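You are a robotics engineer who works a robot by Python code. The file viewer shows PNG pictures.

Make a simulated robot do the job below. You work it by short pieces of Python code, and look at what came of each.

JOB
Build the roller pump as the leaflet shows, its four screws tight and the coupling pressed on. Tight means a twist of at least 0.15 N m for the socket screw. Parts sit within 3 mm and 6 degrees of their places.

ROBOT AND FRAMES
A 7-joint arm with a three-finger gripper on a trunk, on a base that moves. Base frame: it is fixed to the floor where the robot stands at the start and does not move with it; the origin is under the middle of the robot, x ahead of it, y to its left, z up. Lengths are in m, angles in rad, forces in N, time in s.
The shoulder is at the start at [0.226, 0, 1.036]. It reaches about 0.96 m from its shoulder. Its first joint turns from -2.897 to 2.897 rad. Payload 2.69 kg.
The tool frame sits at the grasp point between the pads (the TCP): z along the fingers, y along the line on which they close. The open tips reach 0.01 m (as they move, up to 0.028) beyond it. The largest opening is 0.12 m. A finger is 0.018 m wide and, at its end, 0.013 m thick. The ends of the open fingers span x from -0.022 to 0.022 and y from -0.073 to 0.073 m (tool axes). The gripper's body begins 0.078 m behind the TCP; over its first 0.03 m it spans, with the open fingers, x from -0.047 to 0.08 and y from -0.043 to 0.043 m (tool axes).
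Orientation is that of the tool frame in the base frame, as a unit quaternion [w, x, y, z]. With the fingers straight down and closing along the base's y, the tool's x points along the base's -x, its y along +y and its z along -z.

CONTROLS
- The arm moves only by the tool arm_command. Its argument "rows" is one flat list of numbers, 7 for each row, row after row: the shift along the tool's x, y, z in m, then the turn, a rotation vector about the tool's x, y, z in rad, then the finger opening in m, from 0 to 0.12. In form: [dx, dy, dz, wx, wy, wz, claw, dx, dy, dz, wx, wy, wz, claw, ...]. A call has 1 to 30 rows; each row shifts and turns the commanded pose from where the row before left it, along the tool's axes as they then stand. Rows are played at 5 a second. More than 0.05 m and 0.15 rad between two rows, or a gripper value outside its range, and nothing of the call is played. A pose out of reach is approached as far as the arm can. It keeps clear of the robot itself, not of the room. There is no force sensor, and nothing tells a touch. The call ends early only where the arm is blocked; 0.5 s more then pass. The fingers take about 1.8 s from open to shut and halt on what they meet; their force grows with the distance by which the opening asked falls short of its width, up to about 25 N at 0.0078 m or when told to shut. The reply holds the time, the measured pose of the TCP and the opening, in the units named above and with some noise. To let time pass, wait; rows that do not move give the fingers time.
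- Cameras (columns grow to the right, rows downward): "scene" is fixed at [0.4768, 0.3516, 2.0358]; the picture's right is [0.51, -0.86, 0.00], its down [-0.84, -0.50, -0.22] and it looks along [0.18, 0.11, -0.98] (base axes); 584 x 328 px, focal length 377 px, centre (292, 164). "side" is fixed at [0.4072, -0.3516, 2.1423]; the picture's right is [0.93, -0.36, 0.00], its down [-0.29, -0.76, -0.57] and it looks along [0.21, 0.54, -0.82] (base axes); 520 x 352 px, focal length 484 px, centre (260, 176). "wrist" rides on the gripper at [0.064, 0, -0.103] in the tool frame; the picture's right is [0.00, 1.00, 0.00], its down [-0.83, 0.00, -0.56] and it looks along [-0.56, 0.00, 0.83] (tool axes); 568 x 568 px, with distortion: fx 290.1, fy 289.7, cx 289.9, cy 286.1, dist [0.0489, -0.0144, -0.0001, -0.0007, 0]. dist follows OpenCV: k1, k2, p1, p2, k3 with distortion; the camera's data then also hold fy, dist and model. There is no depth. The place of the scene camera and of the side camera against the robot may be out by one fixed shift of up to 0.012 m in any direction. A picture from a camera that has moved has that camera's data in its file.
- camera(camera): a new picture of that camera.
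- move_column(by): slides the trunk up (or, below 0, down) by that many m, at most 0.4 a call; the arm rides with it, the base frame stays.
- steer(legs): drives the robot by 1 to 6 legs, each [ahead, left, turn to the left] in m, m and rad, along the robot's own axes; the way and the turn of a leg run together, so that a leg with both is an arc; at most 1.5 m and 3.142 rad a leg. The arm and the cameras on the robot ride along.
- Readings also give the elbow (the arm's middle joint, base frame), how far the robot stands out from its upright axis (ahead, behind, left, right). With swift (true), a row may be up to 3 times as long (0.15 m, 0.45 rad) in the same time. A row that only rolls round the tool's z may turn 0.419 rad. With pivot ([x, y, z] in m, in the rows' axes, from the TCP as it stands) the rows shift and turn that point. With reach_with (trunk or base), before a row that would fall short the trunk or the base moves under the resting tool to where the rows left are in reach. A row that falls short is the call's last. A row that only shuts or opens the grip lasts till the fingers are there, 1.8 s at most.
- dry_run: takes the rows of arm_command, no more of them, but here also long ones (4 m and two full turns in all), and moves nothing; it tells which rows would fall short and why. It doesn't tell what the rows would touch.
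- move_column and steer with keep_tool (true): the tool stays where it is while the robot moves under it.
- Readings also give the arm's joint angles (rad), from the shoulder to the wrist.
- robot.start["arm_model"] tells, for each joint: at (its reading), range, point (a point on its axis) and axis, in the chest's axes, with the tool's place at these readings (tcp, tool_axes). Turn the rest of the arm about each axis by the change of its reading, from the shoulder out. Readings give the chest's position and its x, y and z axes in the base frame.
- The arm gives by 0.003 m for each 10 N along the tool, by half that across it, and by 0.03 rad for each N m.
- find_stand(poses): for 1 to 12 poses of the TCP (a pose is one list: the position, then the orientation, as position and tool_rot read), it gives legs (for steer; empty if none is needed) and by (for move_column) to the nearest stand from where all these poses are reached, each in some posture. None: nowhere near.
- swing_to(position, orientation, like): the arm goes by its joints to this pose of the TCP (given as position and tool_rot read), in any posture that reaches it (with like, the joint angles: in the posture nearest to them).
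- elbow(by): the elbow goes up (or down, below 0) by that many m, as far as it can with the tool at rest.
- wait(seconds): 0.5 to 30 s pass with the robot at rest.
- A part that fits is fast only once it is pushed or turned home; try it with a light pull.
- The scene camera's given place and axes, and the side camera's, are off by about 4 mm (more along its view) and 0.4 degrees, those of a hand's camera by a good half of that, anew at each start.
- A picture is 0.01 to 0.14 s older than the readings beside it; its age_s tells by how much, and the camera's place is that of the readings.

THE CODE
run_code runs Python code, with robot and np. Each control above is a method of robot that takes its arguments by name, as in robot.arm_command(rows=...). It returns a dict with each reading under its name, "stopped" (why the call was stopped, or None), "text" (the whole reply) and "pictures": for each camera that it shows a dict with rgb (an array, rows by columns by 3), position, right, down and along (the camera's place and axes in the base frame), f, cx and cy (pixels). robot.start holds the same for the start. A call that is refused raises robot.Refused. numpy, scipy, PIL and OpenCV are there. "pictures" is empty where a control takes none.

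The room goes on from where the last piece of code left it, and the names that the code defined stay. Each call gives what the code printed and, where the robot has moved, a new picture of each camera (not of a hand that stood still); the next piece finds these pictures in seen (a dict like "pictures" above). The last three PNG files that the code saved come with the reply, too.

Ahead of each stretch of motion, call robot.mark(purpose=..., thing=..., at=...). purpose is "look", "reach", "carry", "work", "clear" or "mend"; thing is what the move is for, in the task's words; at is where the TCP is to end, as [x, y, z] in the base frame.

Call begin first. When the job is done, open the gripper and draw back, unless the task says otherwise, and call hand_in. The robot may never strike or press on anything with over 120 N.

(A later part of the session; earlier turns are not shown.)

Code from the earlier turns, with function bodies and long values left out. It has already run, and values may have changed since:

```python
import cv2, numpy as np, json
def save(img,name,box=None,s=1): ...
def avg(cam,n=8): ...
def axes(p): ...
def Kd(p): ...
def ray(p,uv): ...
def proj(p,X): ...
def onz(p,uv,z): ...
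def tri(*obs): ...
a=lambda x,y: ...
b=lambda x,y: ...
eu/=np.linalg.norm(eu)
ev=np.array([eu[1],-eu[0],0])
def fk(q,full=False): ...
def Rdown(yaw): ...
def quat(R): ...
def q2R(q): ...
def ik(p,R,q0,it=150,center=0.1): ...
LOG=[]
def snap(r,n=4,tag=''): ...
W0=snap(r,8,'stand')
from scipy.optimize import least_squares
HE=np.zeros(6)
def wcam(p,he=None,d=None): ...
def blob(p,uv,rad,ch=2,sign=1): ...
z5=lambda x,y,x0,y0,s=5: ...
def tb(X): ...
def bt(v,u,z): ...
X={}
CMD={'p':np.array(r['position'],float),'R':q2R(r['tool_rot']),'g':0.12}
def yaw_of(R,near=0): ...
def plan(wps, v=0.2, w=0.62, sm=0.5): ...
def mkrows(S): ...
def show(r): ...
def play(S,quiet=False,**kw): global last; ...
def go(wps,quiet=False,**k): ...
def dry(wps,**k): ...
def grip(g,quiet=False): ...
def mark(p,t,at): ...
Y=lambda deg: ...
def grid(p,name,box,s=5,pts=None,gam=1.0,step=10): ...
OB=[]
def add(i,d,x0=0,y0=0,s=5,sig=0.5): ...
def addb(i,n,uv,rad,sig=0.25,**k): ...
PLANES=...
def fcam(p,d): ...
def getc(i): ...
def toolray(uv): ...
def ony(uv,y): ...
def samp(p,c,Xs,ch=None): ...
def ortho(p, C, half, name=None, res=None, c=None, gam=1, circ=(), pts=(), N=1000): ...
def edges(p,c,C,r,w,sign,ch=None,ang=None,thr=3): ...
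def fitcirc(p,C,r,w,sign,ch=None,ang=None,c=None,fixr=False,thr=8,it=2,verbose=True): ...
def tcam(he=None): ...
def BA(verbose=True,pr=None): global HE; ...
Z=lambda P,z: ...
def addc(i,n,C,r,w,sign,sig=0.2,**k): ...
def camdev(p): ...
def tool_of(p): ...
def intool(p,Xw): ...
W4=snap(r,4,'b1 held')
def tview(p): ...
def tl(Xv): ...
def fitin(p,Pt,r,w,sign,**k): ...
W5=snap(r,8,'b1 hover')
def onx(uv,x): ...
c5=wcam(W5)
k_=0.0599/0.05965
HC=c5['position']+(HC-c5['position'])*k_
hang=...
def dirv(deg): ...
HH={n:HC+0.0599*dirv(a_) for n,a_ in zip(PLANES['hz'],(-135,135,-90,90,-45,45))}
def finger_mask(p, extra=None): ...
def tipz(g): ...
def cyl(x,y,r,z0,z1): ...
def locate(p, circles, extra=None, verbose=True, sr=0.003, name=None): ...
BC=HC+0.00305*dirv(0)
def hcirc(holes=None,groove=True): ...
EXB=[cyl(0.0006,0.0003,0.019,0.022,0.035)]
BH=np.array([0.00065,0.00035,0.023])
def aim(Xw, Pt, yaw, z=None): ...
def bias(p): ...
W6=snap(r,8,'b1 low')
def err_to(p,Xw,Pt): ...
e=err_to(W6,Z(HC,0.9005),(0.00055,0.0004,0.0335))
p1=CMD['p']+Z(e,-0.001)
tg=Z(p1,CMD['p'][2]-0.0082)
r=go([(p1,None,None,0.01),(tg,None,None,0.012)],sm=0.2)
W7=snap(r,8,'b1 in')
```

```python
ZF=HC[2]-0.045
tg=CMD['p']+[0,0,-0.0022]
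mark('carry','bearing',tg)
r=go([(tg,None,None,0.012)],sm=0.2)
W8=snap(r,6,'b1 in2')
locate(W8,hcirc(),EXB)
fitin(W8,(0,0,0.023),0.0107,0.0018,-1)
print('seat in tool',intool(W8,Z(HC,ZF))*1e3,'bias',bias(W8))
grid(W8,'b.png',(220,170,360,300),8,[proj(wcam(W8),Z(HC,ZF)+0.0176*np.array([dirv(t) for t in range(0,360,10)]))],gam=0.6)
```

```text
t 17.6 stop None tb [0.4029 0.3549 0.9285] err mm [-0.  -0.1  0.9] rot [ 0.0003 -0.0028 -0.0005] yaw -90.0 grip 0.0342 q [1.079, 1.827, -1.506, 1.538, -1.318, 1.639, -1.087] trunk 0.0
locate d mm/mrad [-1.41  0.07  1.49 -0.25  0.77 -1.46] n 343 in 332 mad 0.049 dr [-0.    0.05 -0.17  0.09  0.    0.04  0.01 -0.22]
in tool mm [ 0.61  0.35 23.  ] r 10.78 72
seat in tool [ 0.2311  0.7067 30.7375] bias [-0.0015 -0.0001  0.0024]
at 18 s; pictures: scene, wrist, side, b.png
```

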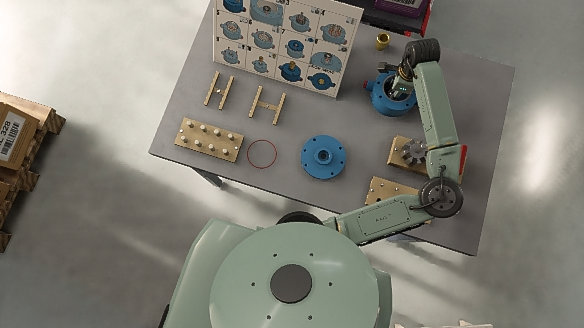

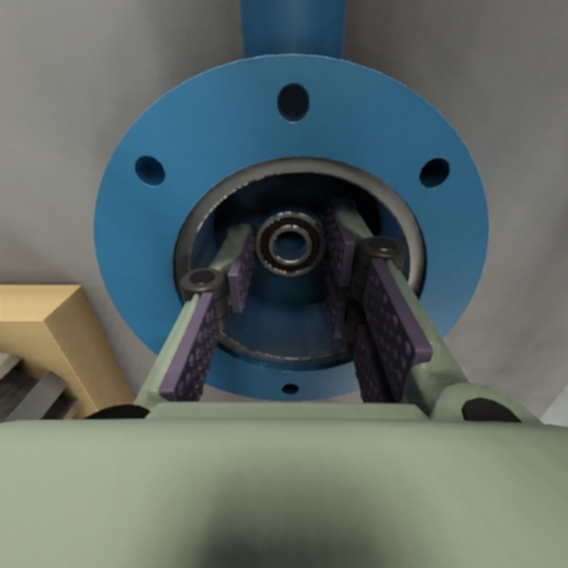

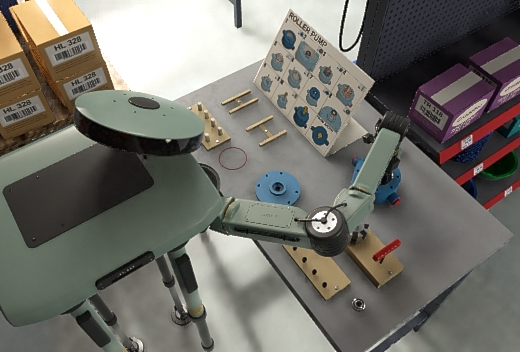

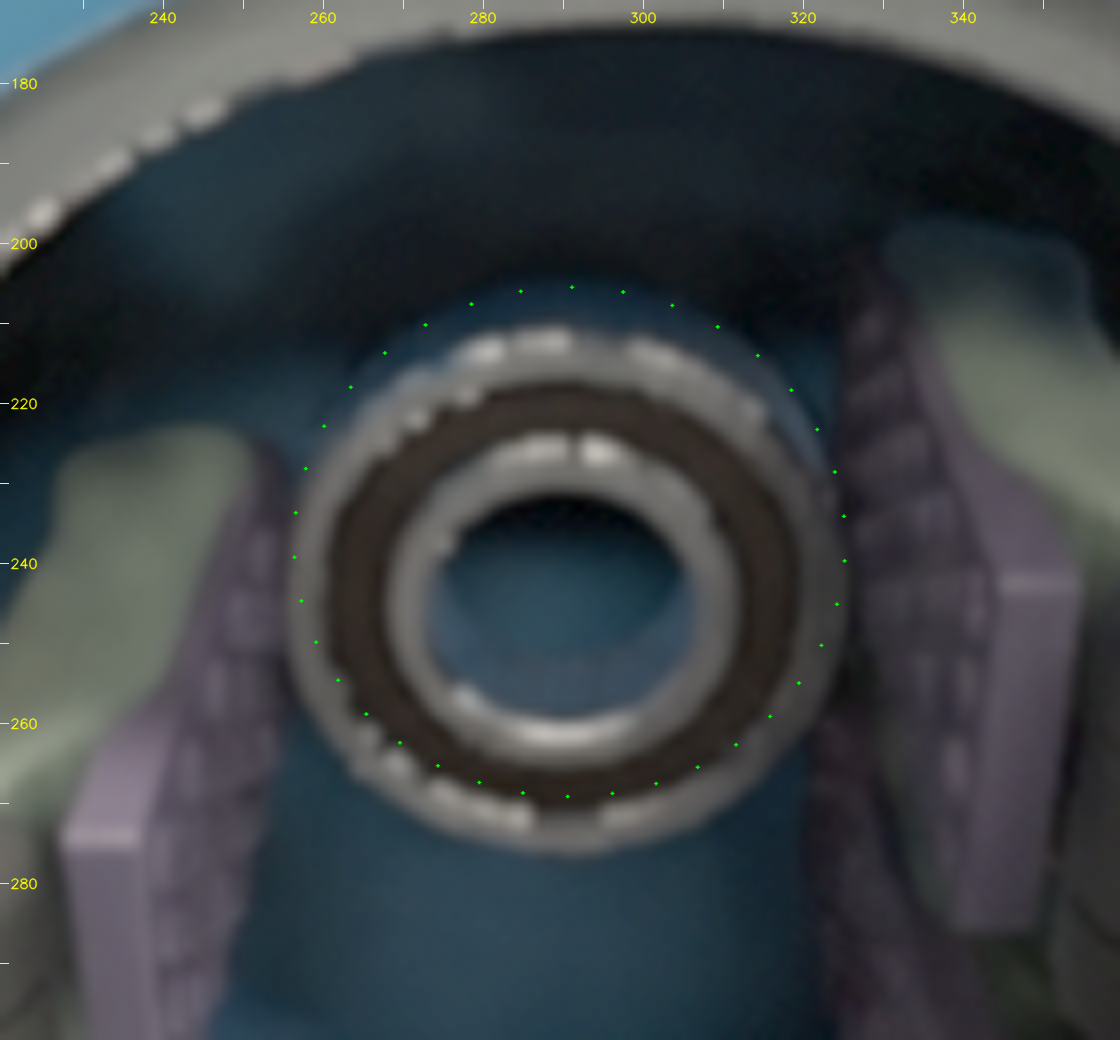

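```python
print('outer bottom',onx((290,204),0.0006+0.0174),'inner bottom',onx((290,252.3),0.0006-0.0078))
for zz in (0.031,0.032,0.033,0.034):
    fitin(W6,(0.0006,0.0004,zz),0.0172,0.0015,-1,ch=2,ang=np.arange(120,241,3),fixr=False,thr=3)
    fitin(W6,(0.0006,0.0004,zz),0.0078,0.001,1,ch=0,ang=np.arange(-60,61,3),fixr=False,thr=2)
fitin(W4,(0.0006,0.0004,0.023),0.0078,0.001,1,ang=np.arange(100,261,3))
fitin(W5,(0.0006,0.0004,0.0238),0.0174,0.001,-1,ch=0,ang=np.arange(-70,71,3))
for zf in (0.898,0.900,0.902):
    print(zf)
    fitcirc(W5,Z(HC,zf),0.0176,0.002,1,ch=2,ang=np.arange(0,180,4),thr=2)
    fitcirc(W6,Z(HC,zf),0.0176,0.0015,1,ch=2,ang=np.r_[np.arange(20,60,2),np.arange(120,160,2)],thr=1)
    fitcirc(W0,Z(HC,zf),0.0176,0.004,1,ch=2,ang=np.arange(-50,50,4),thr=2,fixr=True)
    fitcirc(W0,Z(BC,zf),0.0415,0.004,1,ch=2,ang=np.arange(-10,70,2),thr=2,fixr=True)
grid(W6,'a.png',(240,185,340,265),12,gam=0.45)
grid(W8,'b.png',(240,185,340,265),12,gam=0.45)
```

```text
outer bottom [0.018  0.0002 0.0323] inner bottom [-0.0072  0.0004  0.0309]
in tool mm [ 1.27  0.36 31.  ] r 17.11 41
in tool mm [ 1.24  0.23 31.  ] r 8.1 38
in tool mm [ 0.83  0.36 32.  ] r 17.24 41
in tool mm [ 0.79  0.22 32.  ] r 8.16 38
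in tool mm [ 0.38  0.36 33.  ] r 17.36 41
in tool mm [ 0.34  0.22 33.  ] r 8.22 38
in tool mm [-0.08  0.36 34.  ] r 17.48 41
in tool mm [-0.13  0.25 34.  ] r 8.27 40
in tool mm [ 0.33  0.09 23.  ] r 8.15 54
in tool mm [-0.4   0.35 23.8 ] r 17.16 42
0.898
circle [0.4024 0.355  0.898 ] r mm 17.85 n 45 in 35 mad 0.123
circle [0.4022 0.3559 0.898 ] r mm 17.43 n 40 in 26 mad 0.184
circle [0.403  0.3561 0.898 ] r mm 17.6 n 25 in 15 mad 0.186
circle [0.4089 0.3551 0.898 ] r mm 41.5 n 40 in 21 mad 0.252
0.9
circle [0.4024 0.3556 0.9   ] r mm 17.68 n 45 in 35 mad 0.12
circle [0.4021 0.3568 0.9   ] r mm 17.19 n 40 in 26 mad 0.181
circle [0.4011 0.3566 0.9   ] r mm 17.6 n 25 in 15 mad 0.185
circle [0.4069 0.3555 0.9   ] r mm 41.5 n 40 in 22 mad 0.237
0.902
circle [0.4024 0.3563 0.902 ] r mm 17.5 n 45 in 36 mad 0.119
circle [0.4022 0.3551 0.902 ] r mm 18.66 n 40 in 29 mad 0.18
circle [0.3992 0.3571 0.902 ] r mm 17.6 n 25 in 14 mad 0.16
circle [0.4049 0.3558 0.902 ] r mm 41.5 n 40 in 22 mad 0.231
at 18 s; pictures: a.png, b.png
```

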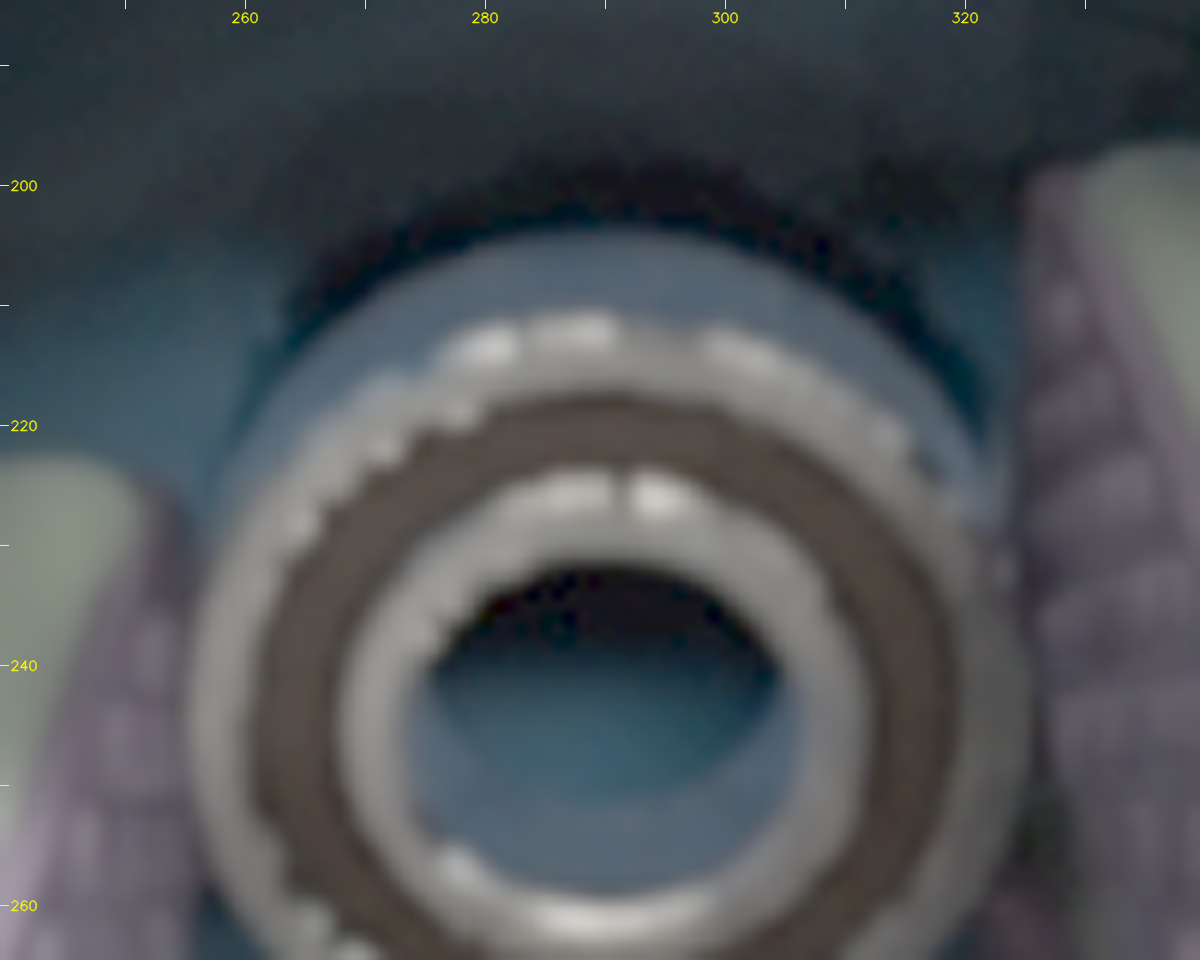

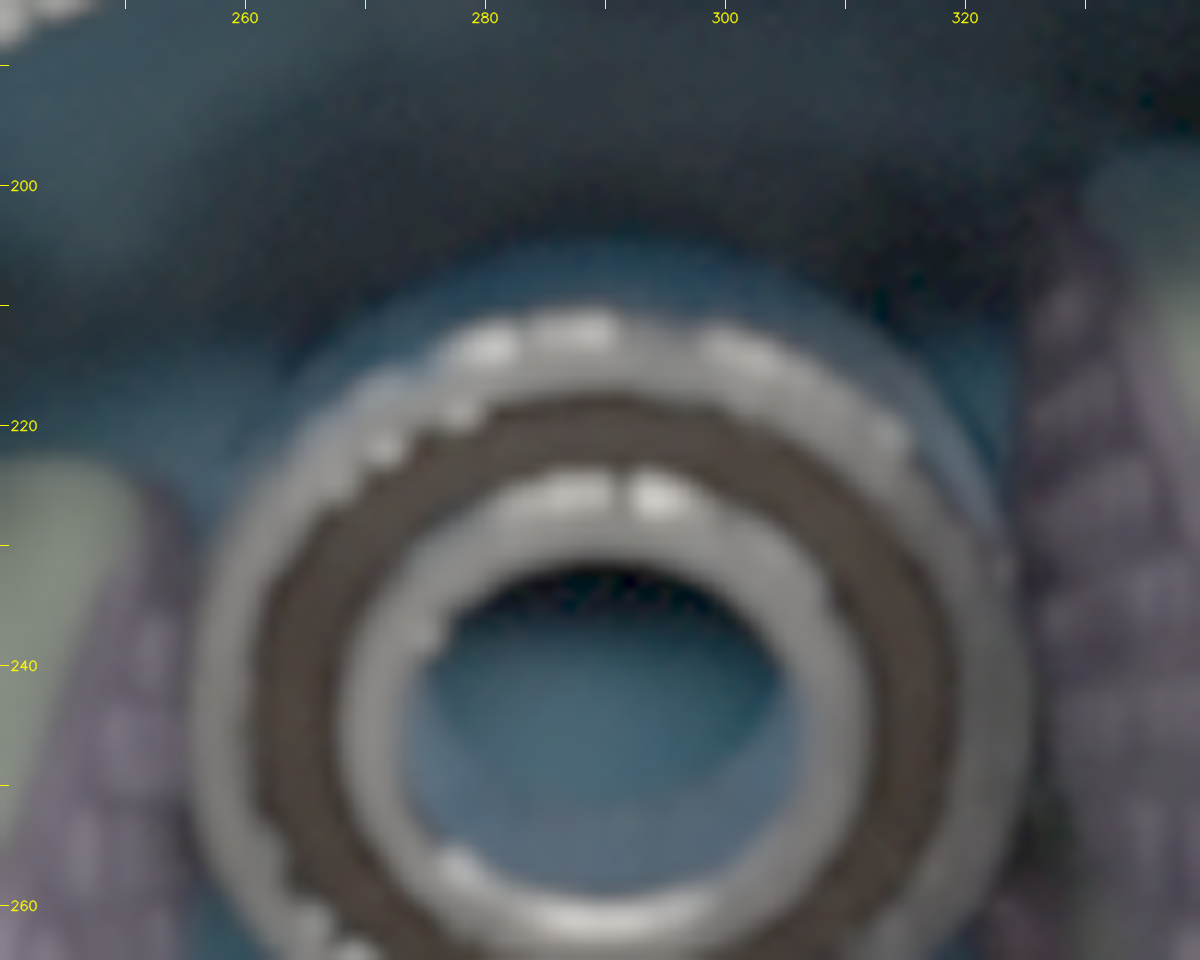

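```python
e=err_to(W8,Z(HC,ZF),(0.00055,0.0004,0.031));print(e*1e3)
tg=CMD['p']+Z(e,-0.004)
mark('work','bearing',tg)
r=go([(tg,None,None,0.012)],sm=0.2)
W9=snap(r,6,'b1 in3')
locate(W9,hcirc(),EXB)
fitin(W9,(0,0,0.023),0.0107,0.0018,-1)
print('seat in tool',intool(W9,Z(HC,ZF))*1e3,'bias',bias(W9))
grid(W9,'b.png',(220,170,360,300),8,[proj(wcam(W9),Z(HC,ZF)+0.0176*np.array([dirv(t) for t in range(0,360,10)]))],gam=0.6)
```

```text
[ 0.37   -0.2418  0.2633]
t 18.3 stop None tb [0.403  0.3549 0.9284] err mm [-0.3  0.1  4.8] rot [ 0.      0.     -0.0033] yaw -90.0 grip 0.0342 q [1.077, 1.826, -1.508, 1.534, -1.318, 1.641, -1.089] trunk 0.0
locate d mm/mrad [-1.45  0.08  1.5   0.51 -0.33  1.22] n 343 in 333 mad 0.052 dr [-0.    0.06 -0.17  0.1   0.    0.05  0.   -0.2 ]
in tool mm [ 0.57  0.41 23.  ] r 10.82 66
seat in tool [ 0.2078  0.6985 30.642 ] bias [-0.0018  0.0002  0.0063]
at 18 s; pictures: scene, wrist, side, b.png
```

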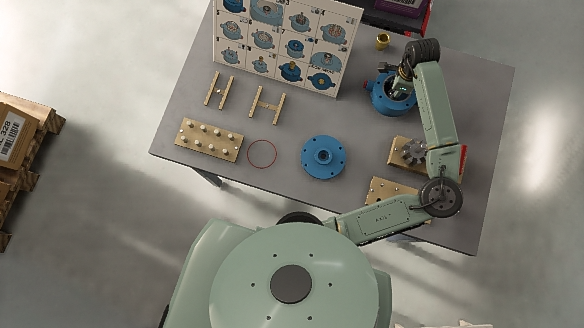

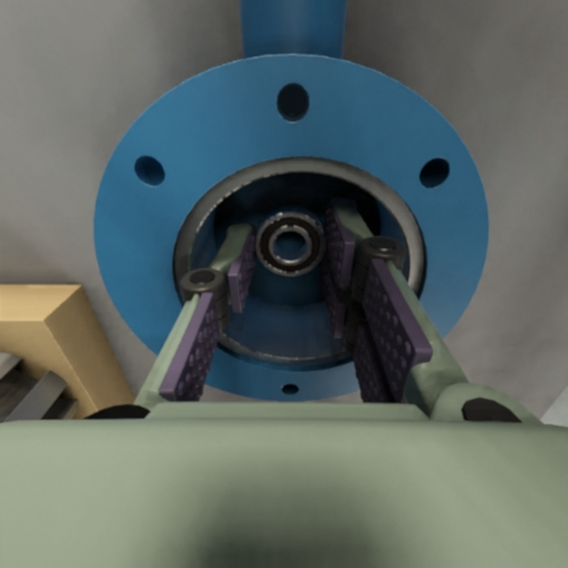

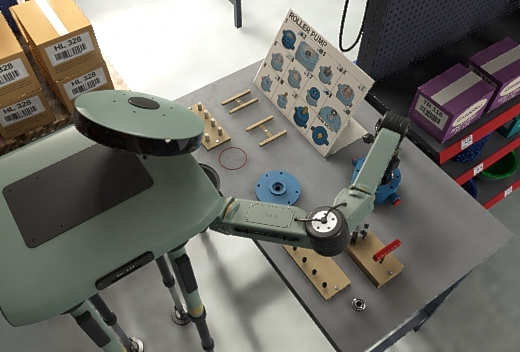

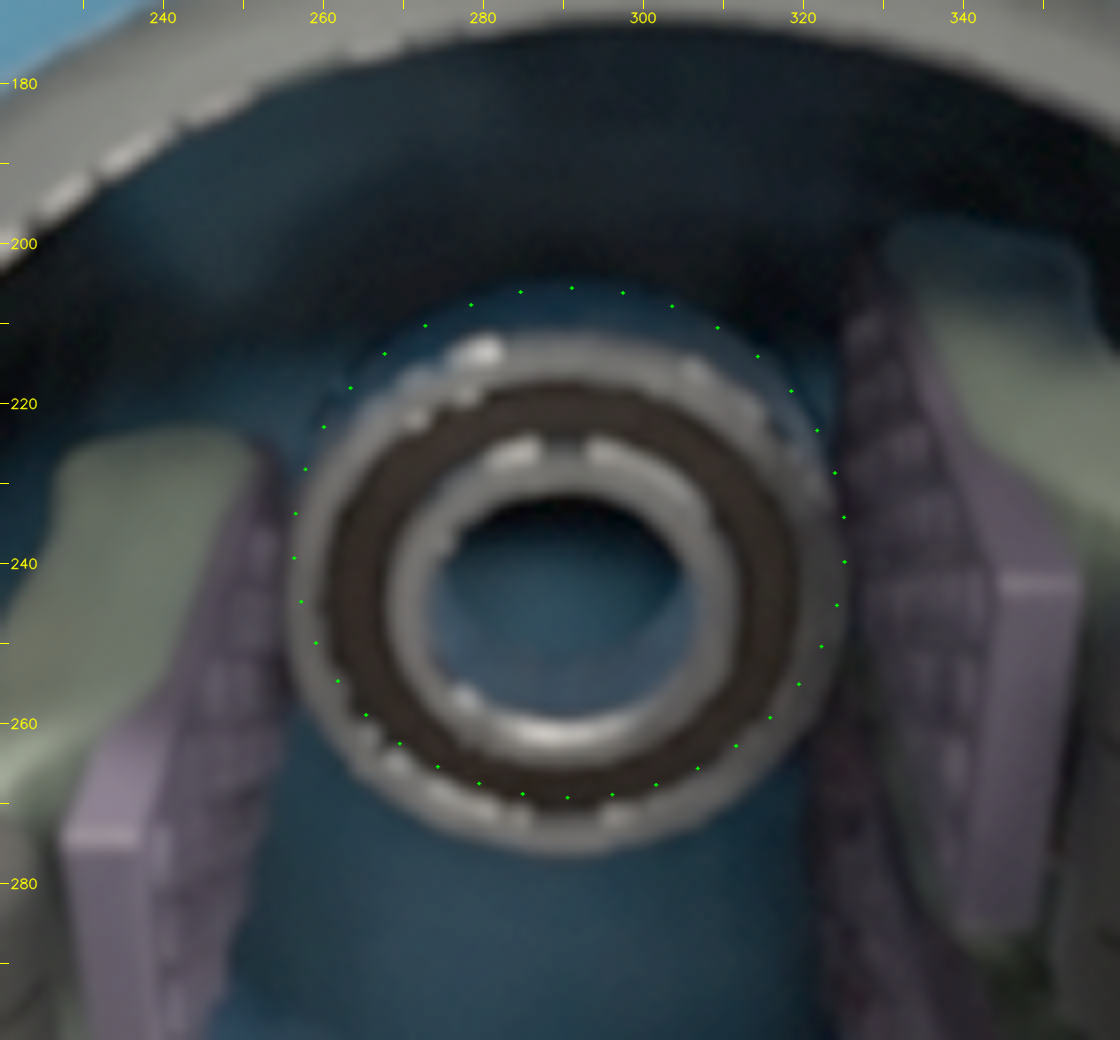

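```python
tg=CMD['p']+[0,0,0.0075]
mark('clear','bearing',tg+[0,0,0.008])
r=go([(tg,None,None,0.03),(None,None,0.040),(tg+[0,0,0.008],None,None,0.03)],sm=0.2)
W10=snap(r,8,'b1 free')
locate(W10,hcirc(),[cyl(0.0006,0.0003,0.019,0.022,0.05)])
print('bias',bias(W10))
for zz in (0.900,0.903,0.906): fitcirc(W10,Z(HC,zz),0.0108,0.002,-1)
grid(W10,'b.png',(220,170,360,300),8,[proj(wcam(W10),Z(HC,ZF)+0.0176*np.array([dirv(t) for t in range(0,360,10)]))],gam=0.6)
```

```text
t 20.1 stop None tb [0.4027 0.354  0.9388] err mm [-0.4 -0.8 -0.3] rot [ 0.0012  0.0016 -0.0033] yaw -90.0 grip 0.0393 q [1.079, 1.838, -1.496, 1.527, -1.306, 1.653, -1.094] trunk 0.0
locate d mm/mrad [-1.6   0.21  0.37  0.27 -0.65  0.89] n 366 in 352 mad 0.05 dr [ 0.    0.05 -0.16  0.09 -0.    0.03  0.   -0.21]
bias [-0.002  -0.0006  0.0001]
circle [0.4021 0.3561 0.9   ] r mm 10.84 n 90 in 68 mad 0.105
circle [0.4021 0.3574 0.903 ] r mm 10.62 n 90 in 71 mad 0.112
circle [0.4022 0.3557 0.906 ] r mm 12.47 n 79 in 30 mad 0.779
at 20 s; pictures: scene, wrist, side, b.png
```

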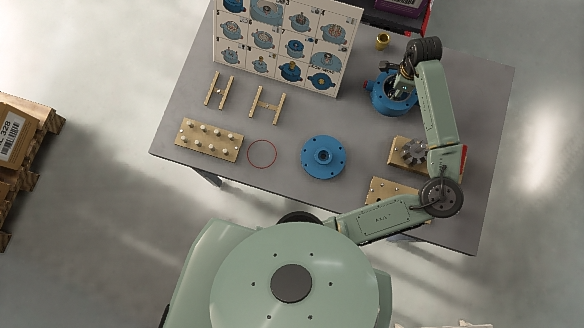

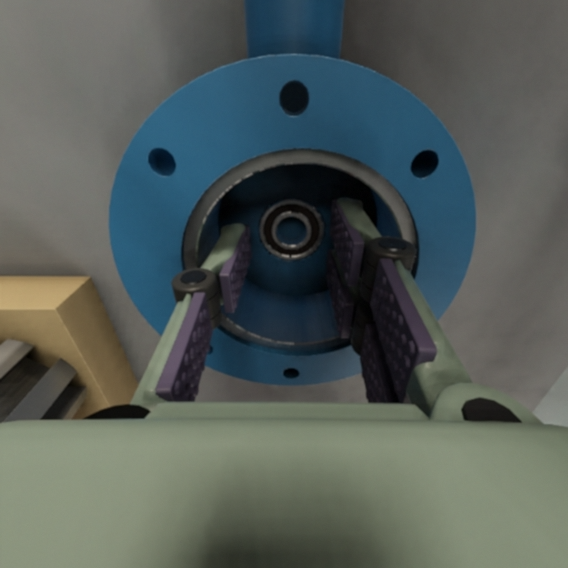

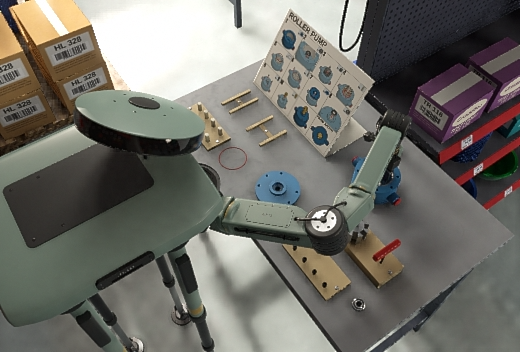

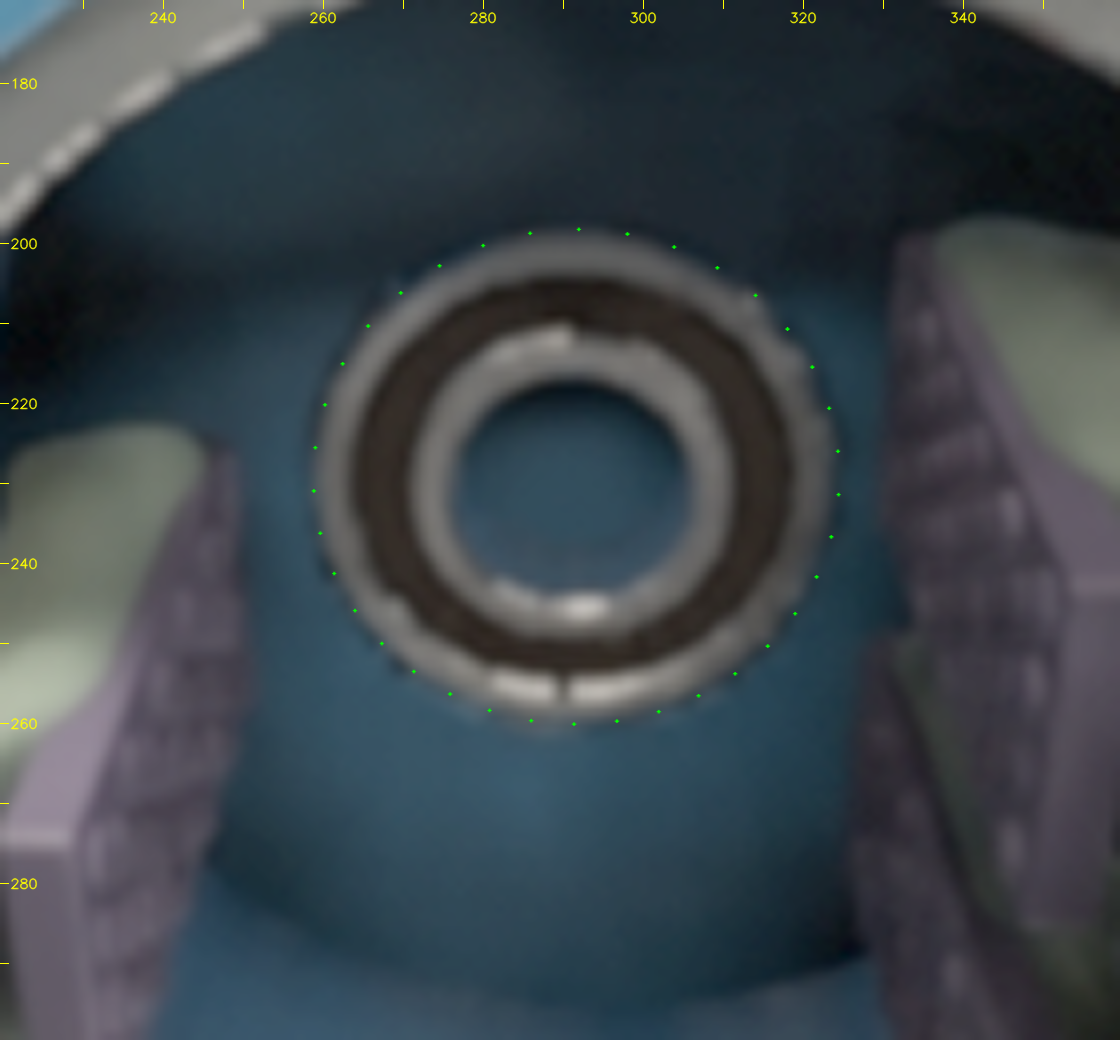

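```python
p0_=CMD['p'].copy();SH=X['shaft'].copy()
mark('reach','rotor',Z(SH,1.06))
r=go([(Z(p0_,1.0),None,None,0.12),(Z(p0_+0.35*(SH-p0_),1.06),None,None),(Z(SH,1.06),Y(-90),0.036)])
W11=snap(r,8,'rotor hover')
c=wcam(W11)
grid(W11,'a.png',(170,100,410,340),6,[[proj(c,X[n]) for n in X]],gam=0.8)
ortho(W11,Z(SH,0.96),0.05,'b.png')
```

```text
t 22.6 stop None tb [0.2251 0.2541 1.0617] err mm [-0.3  0.4  1.7] rot [ 0.0044 -0.0009 -0.0005] yaw -90.0 grip 0.0362 q [1.614, 1.92, -1.15, 1.792, -1.115, 1.869, -1.239] trunk 0.0
at 23 s; pictures: scene, wrist, side, a.png, b.png
```

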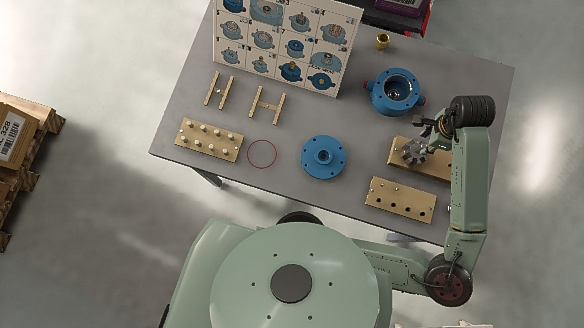

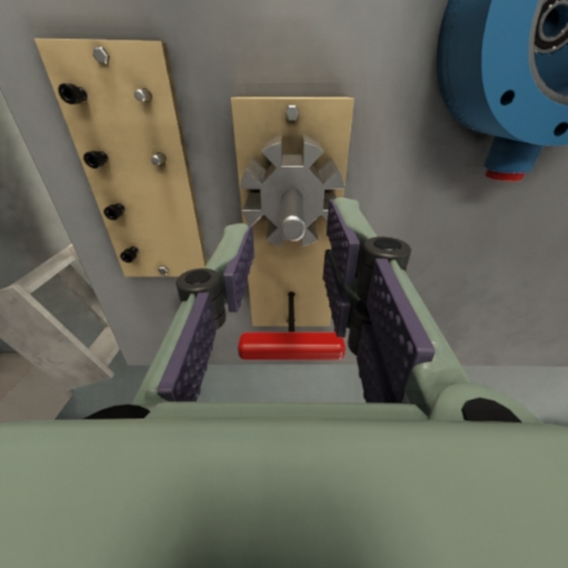

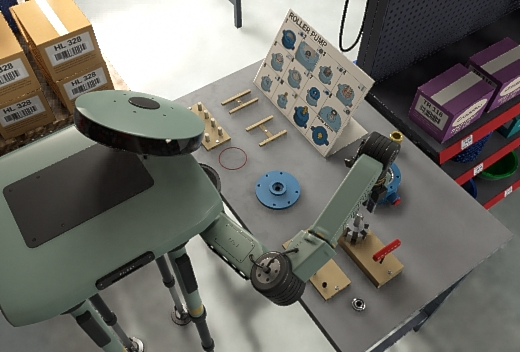

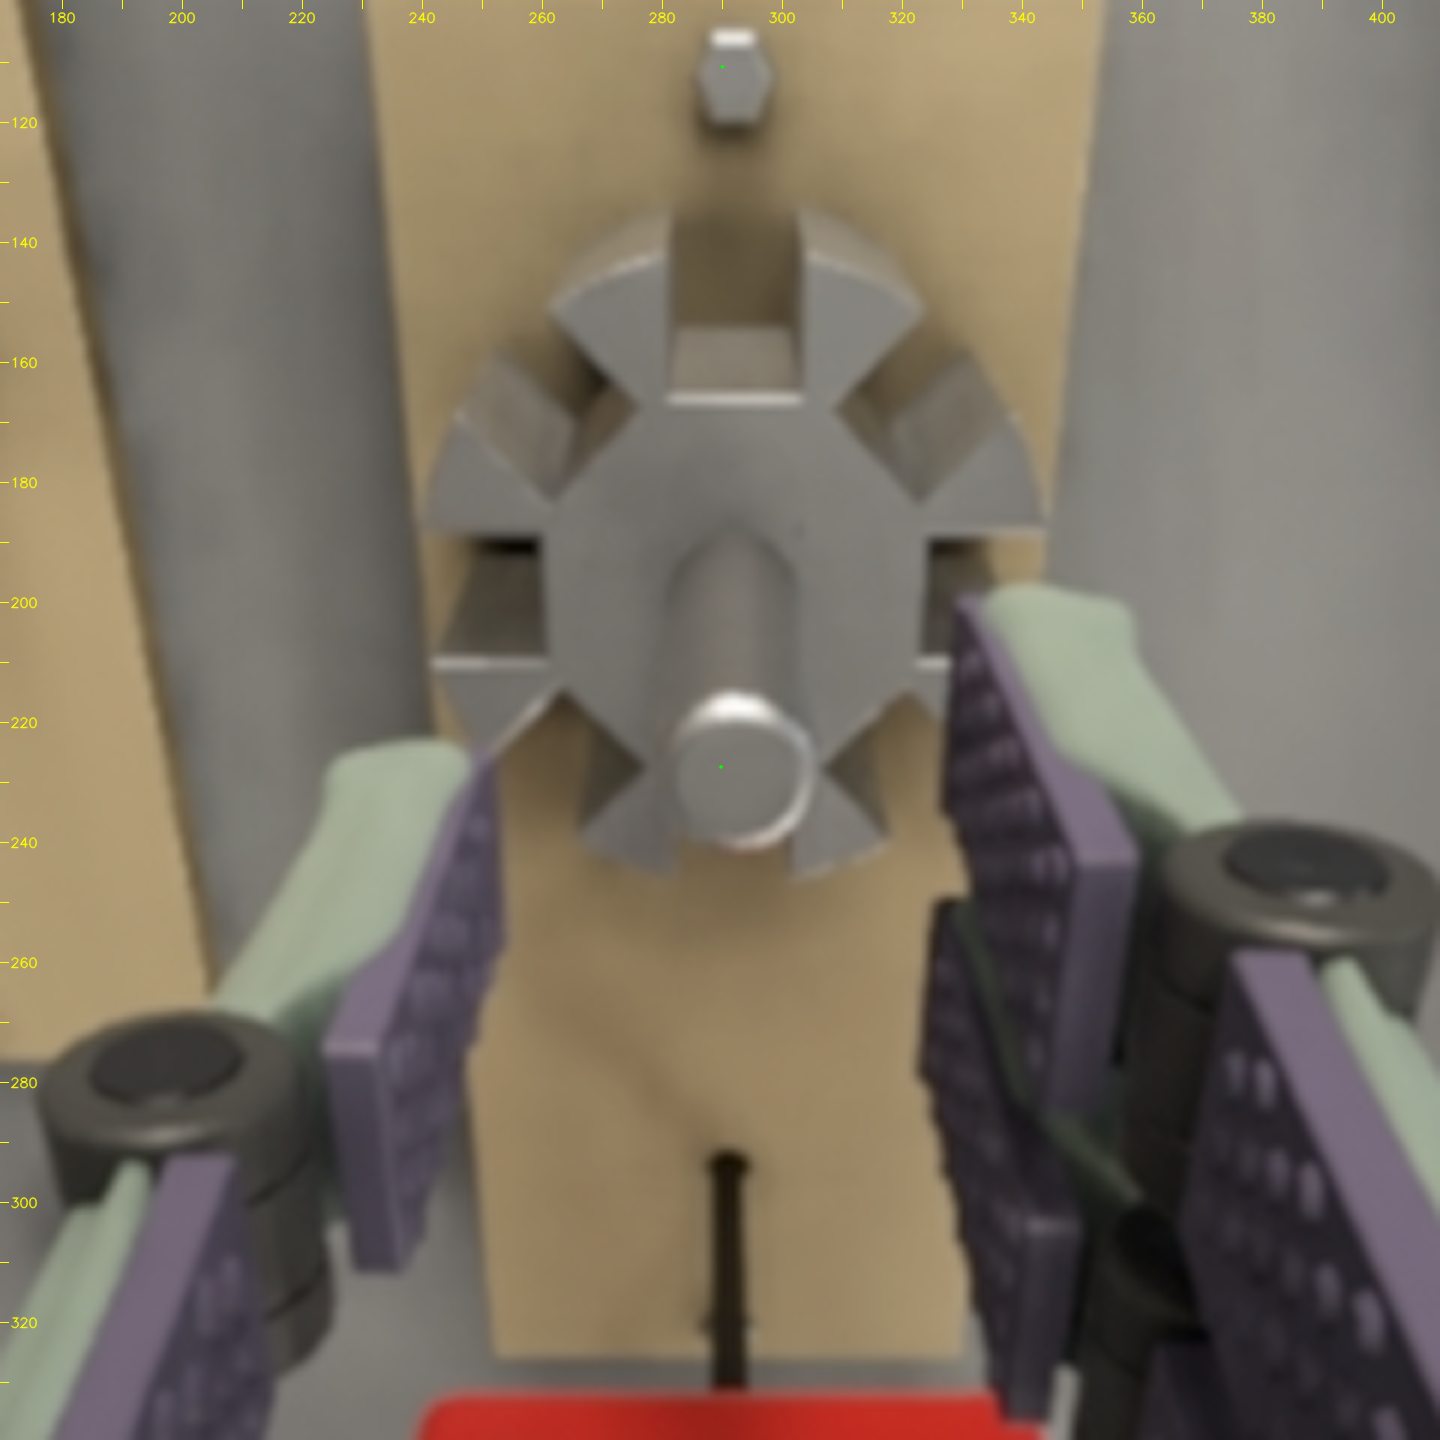

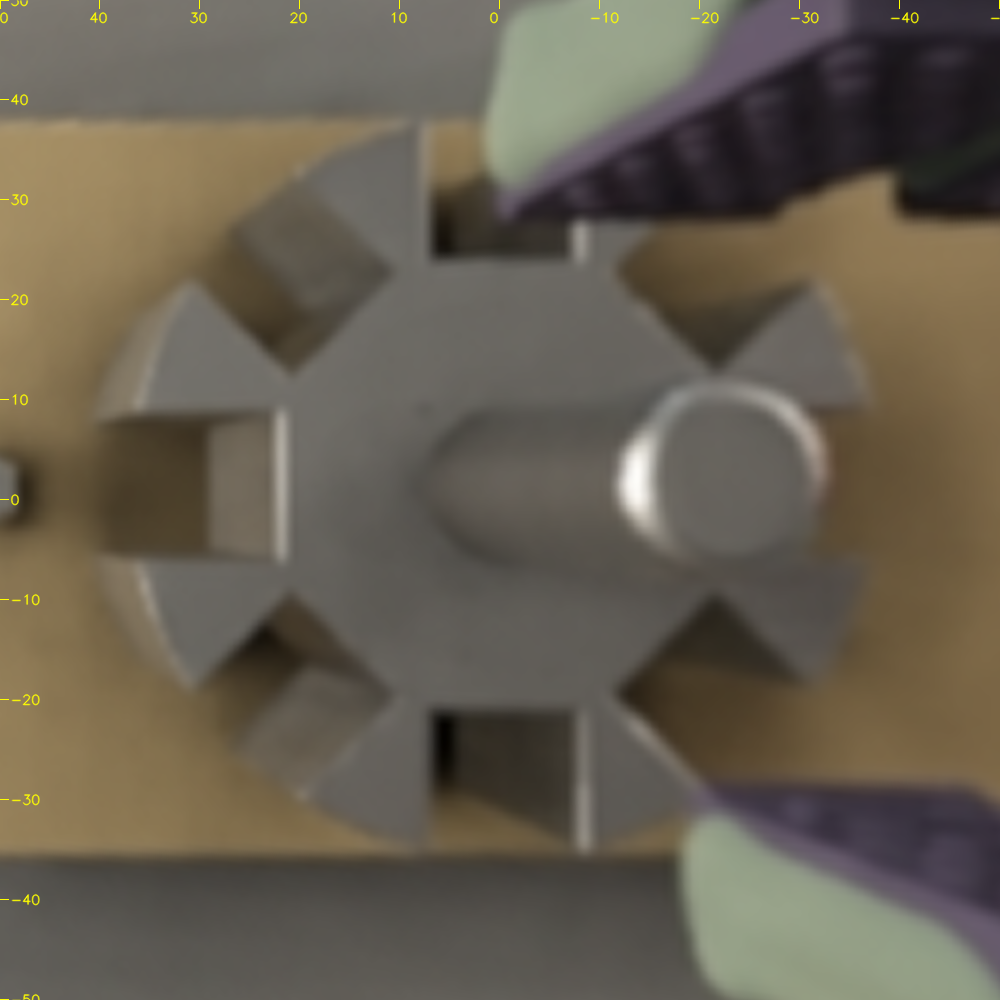

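```python
i=len(LOG)-1;print(i)
add(i,{'s90a':(668,398),'s90b':(803,398),'s45a':(835,410),'s45b':(920,503),'s0a':(928,538),'s135b':(640,407),'s135a':(552,500),'s180b':(540,537),'s180a':(547,660),'s225b':(563,690),'s225a':(646,768),'shaft':(738,778),'bolt2':(733,82)},170,100,6)
add(0,{'s180a':(412,996),'s180b':(491,998),'s135a':(519,1008),'s135b':(598,1062),'s90a':(613,1084),'s90b':(634,1157),'s225b':(390,1004),'s225a':(358,1058),'s45a':(634,1178)})
add(1,{'s135a':(252,763),'s135b':(343,764),'s90a':(370,768),'s90b':(437,818),'s45a':(447,838),'s45b':(452,902),'s180b':(231,770),'s180a':(182,818),'s225b':(173,838),'s225a':(188,902),'s0a':(447,917)},160,150)
addc(i,'hnR',X['hnR'],0.004,0.0028,1,ch=2);addc(i,'hpR',X['hpR'],0.004,0.0028,1,ch=2)
PLANES['rz']=['s90a','s90b','s45a','s45b','s0a','s135a','s135b','s180a','s180b','s225a','s225b']
OB[:]=[o for o in OB if o[1] not in('bkFT','brg1')]
HEold=HE.copy()
BA(pr=PLANES['rz']+['shaft','bolt2','hnR','hpL','bkNT'])
print('HE change',(HE-HEold)*1e3)
grid(W11,'a.png',(20,20,220,290),5,[[proj(wcam(W11),X[n]) for n in X]],gam=0.7)
```

```text
11
circle [0.3622 0.3124 0.9449] r mm 3.97 n 90 in 90 mad 0.058
circle [0.4044 0.2947 0.9449] r mm 3.93 n 65 in 65 mad 0.075
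HE mm/mrad [-0.97  0.38 -3.26  3.74  0.58 -6.54] +- [0.3  0.36 0.32 2.   1.96 1.95] finger rms 0.41
0 rms 0.22 max bdT 0.63 [-0.4  0.1 -0.   0.6  1.6 -2.4]
1 rms 0.26 max bolt2 0.88 [-1.2 -0.2  0.3 -0.9  0.1  0.8]
2 rms 0.28 max bkNB 0.58 [ 0.7  0.1 -0.2 -0.1 -0.3  1.5]
3 rms 0.25 max bolt1 0.5 [ 1.1 -0.3  0.5 -0.7  0.2  0.1]
5 rms 0.52 max bolt2 1.18 [ 0.7 -0.1  0.  -0.3 -0.3  0.8]
11 rms 0.24 max s90a 0.74 [-0.9  0.5 -0.6  0.7  1.1  0.4]
SC rms 0.09 max cpL 0.25 [  1.4  -7.4 -12.4  -5.6   3.    2. ]
SD rms 0.11 max hfL 0.26 [ 2.2 -3.7  0.9 -3.4 -0.7 -2.3]
s90a [0.2185 0.2762 0.9567] [0.5 0.6 0.8]
s90b [0.2334 0.276  0.9567] [0.5 0.5 0.8]
s45a [0.2373 0.2746 0.9567] [0.6 0.6 0.8]
s45b [0.2475 0.2643 0.9567] [0.6 0.6 0.8]
s0a [0.2489 0.2605 0.9567] [0.6 0.6 0.8]
s135a [0.2045 0.2643 0.9567] [0.5 0.6 0.8]
s135b [0.2149 0.2747 0.9567] [0.5 0.6 0.8]
s180a [0.2031 0.2458 0.9567] [0.5 0.7 0.8]
s180b [0.2029 0.2602 0.9567] [0.5 0.6 0.8]
s225a [0.2149 0.2316 0.9567] [0.6 0.7 0.8]
s225b [0.2047 0.2416 0.9567] [0.5 0.7 0.8]
shaft [0.2259 0.2532 1.0129] [0.6 0.7 0.9]
bolt2 [0.2255 0.304  0.9173] [0.5 0.5 0.9]
hnR [0.3606 0.3133 0.9447] [0.6 0.5 0.7]
hpL [0.4029 0.4153 0.9448] [0.6 0.4 0.7]
bkNT [0.1806 0.3128 0.9142] [0.5 0.8 1.3]
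HE change [-0.0346  0.1436 -0.0201  1.4403  0.1739 -0.7369]
at 23 s; pictures: a.png
```

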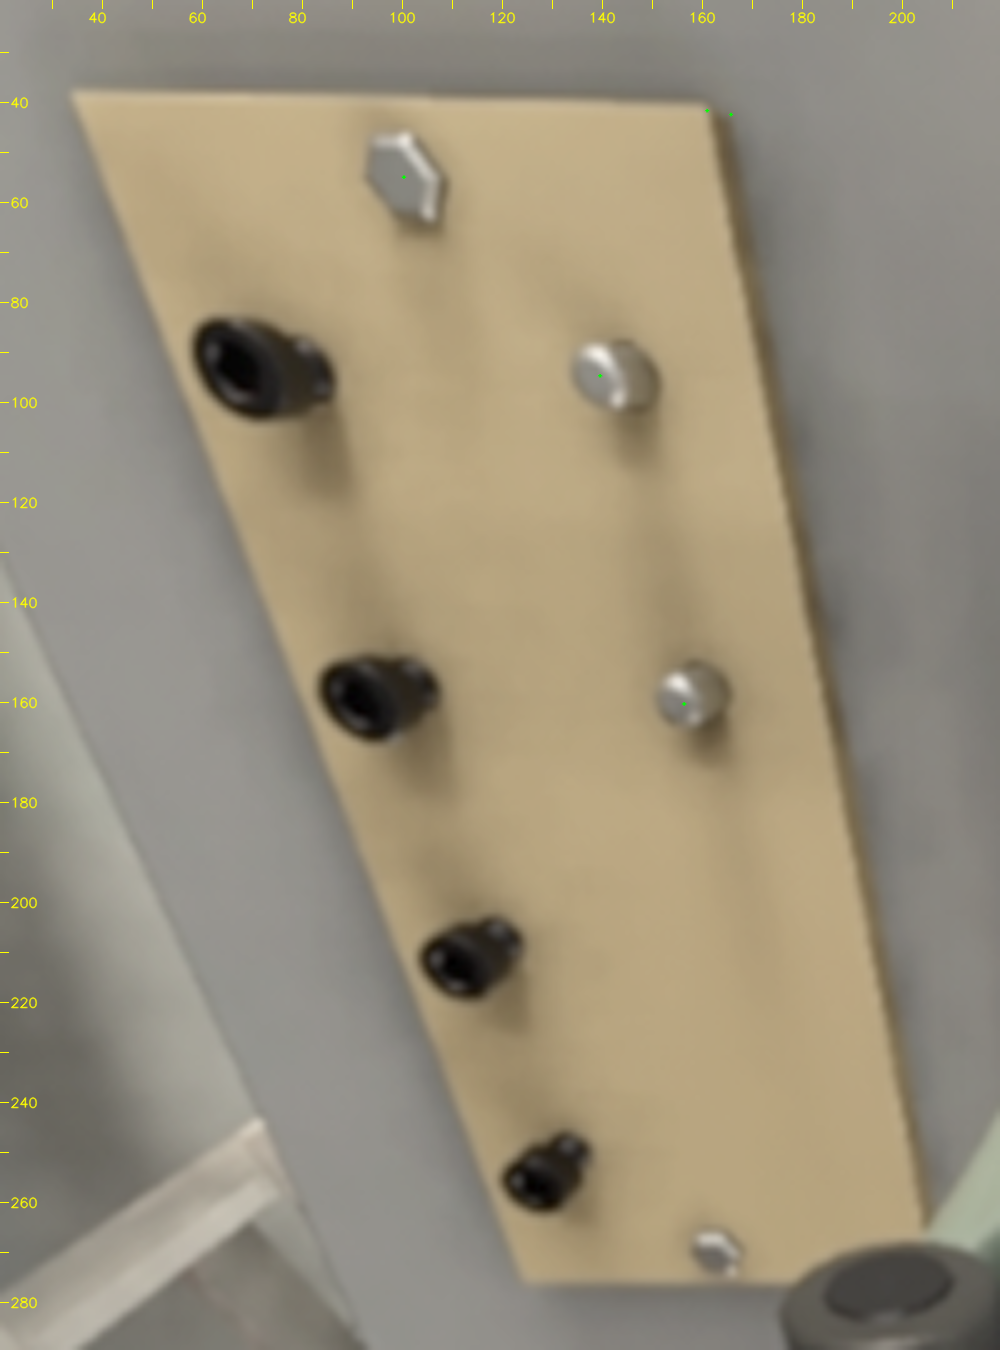

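```python
add(11,{'pin1':(598,372),'pin2':(678,697),'bolt1':(398,182)},20,20)
BA(False)
RC=np.r_[(X['shaft'][:2]),X['s90a'][2]]
print(bias(W11))
tg=Z(RC,0.993)-Z(bias(W11),0)
mark('reach','rotor',tg)
r=go([(tg,None,0.030,0.08)])
W12=snap(r,6,'rotor pre')
r=grip(0.004)
W13=snap(r,6,'rotor held')
grid(W12,'a.png',(170,130,410,370),5,[[proj(wcam(W12),X[n]) for n in X]],gam=0.8)
grid(W13,'b.png',(170,130,410,370),5,[[proj(wcam(W13),X[n]) for n in X]],gam=0.8)
```

```text
HE mm/mrad [-0.96  0.35 -3.26  3.5   0.54 -6.53] +- [0.29 0.36 0.31 1.97 1.89 1.95] finger rms 0.41
[-0.0013  0.0009  0.001 ]
t 24.5 stop None tb [0.2254 0.2527 0.9918] err mm [-1.6  0.1 -1.2] rot [ 0.0028  0.0003 -0.0005] yaw -90.0 grip 0.0302 q [1.637, 1.843, -1.253, 1.897, -1.201, 1.77, -1.22] trunk 0.0
t 25.5 stop None tb [0.2254 0.2526 0.9919] err mm [-1.6  0.  -1.1] rot [0.0028 0.0003 0.0023] yaw -90.0 grip 0.0155 q [1.637, 1.843, -1.253, 1.897, -1.201, 1.77, -1.222] trunk 0.0
at 26 s; pictures: scene, wrist, side, a.png, b.png
```

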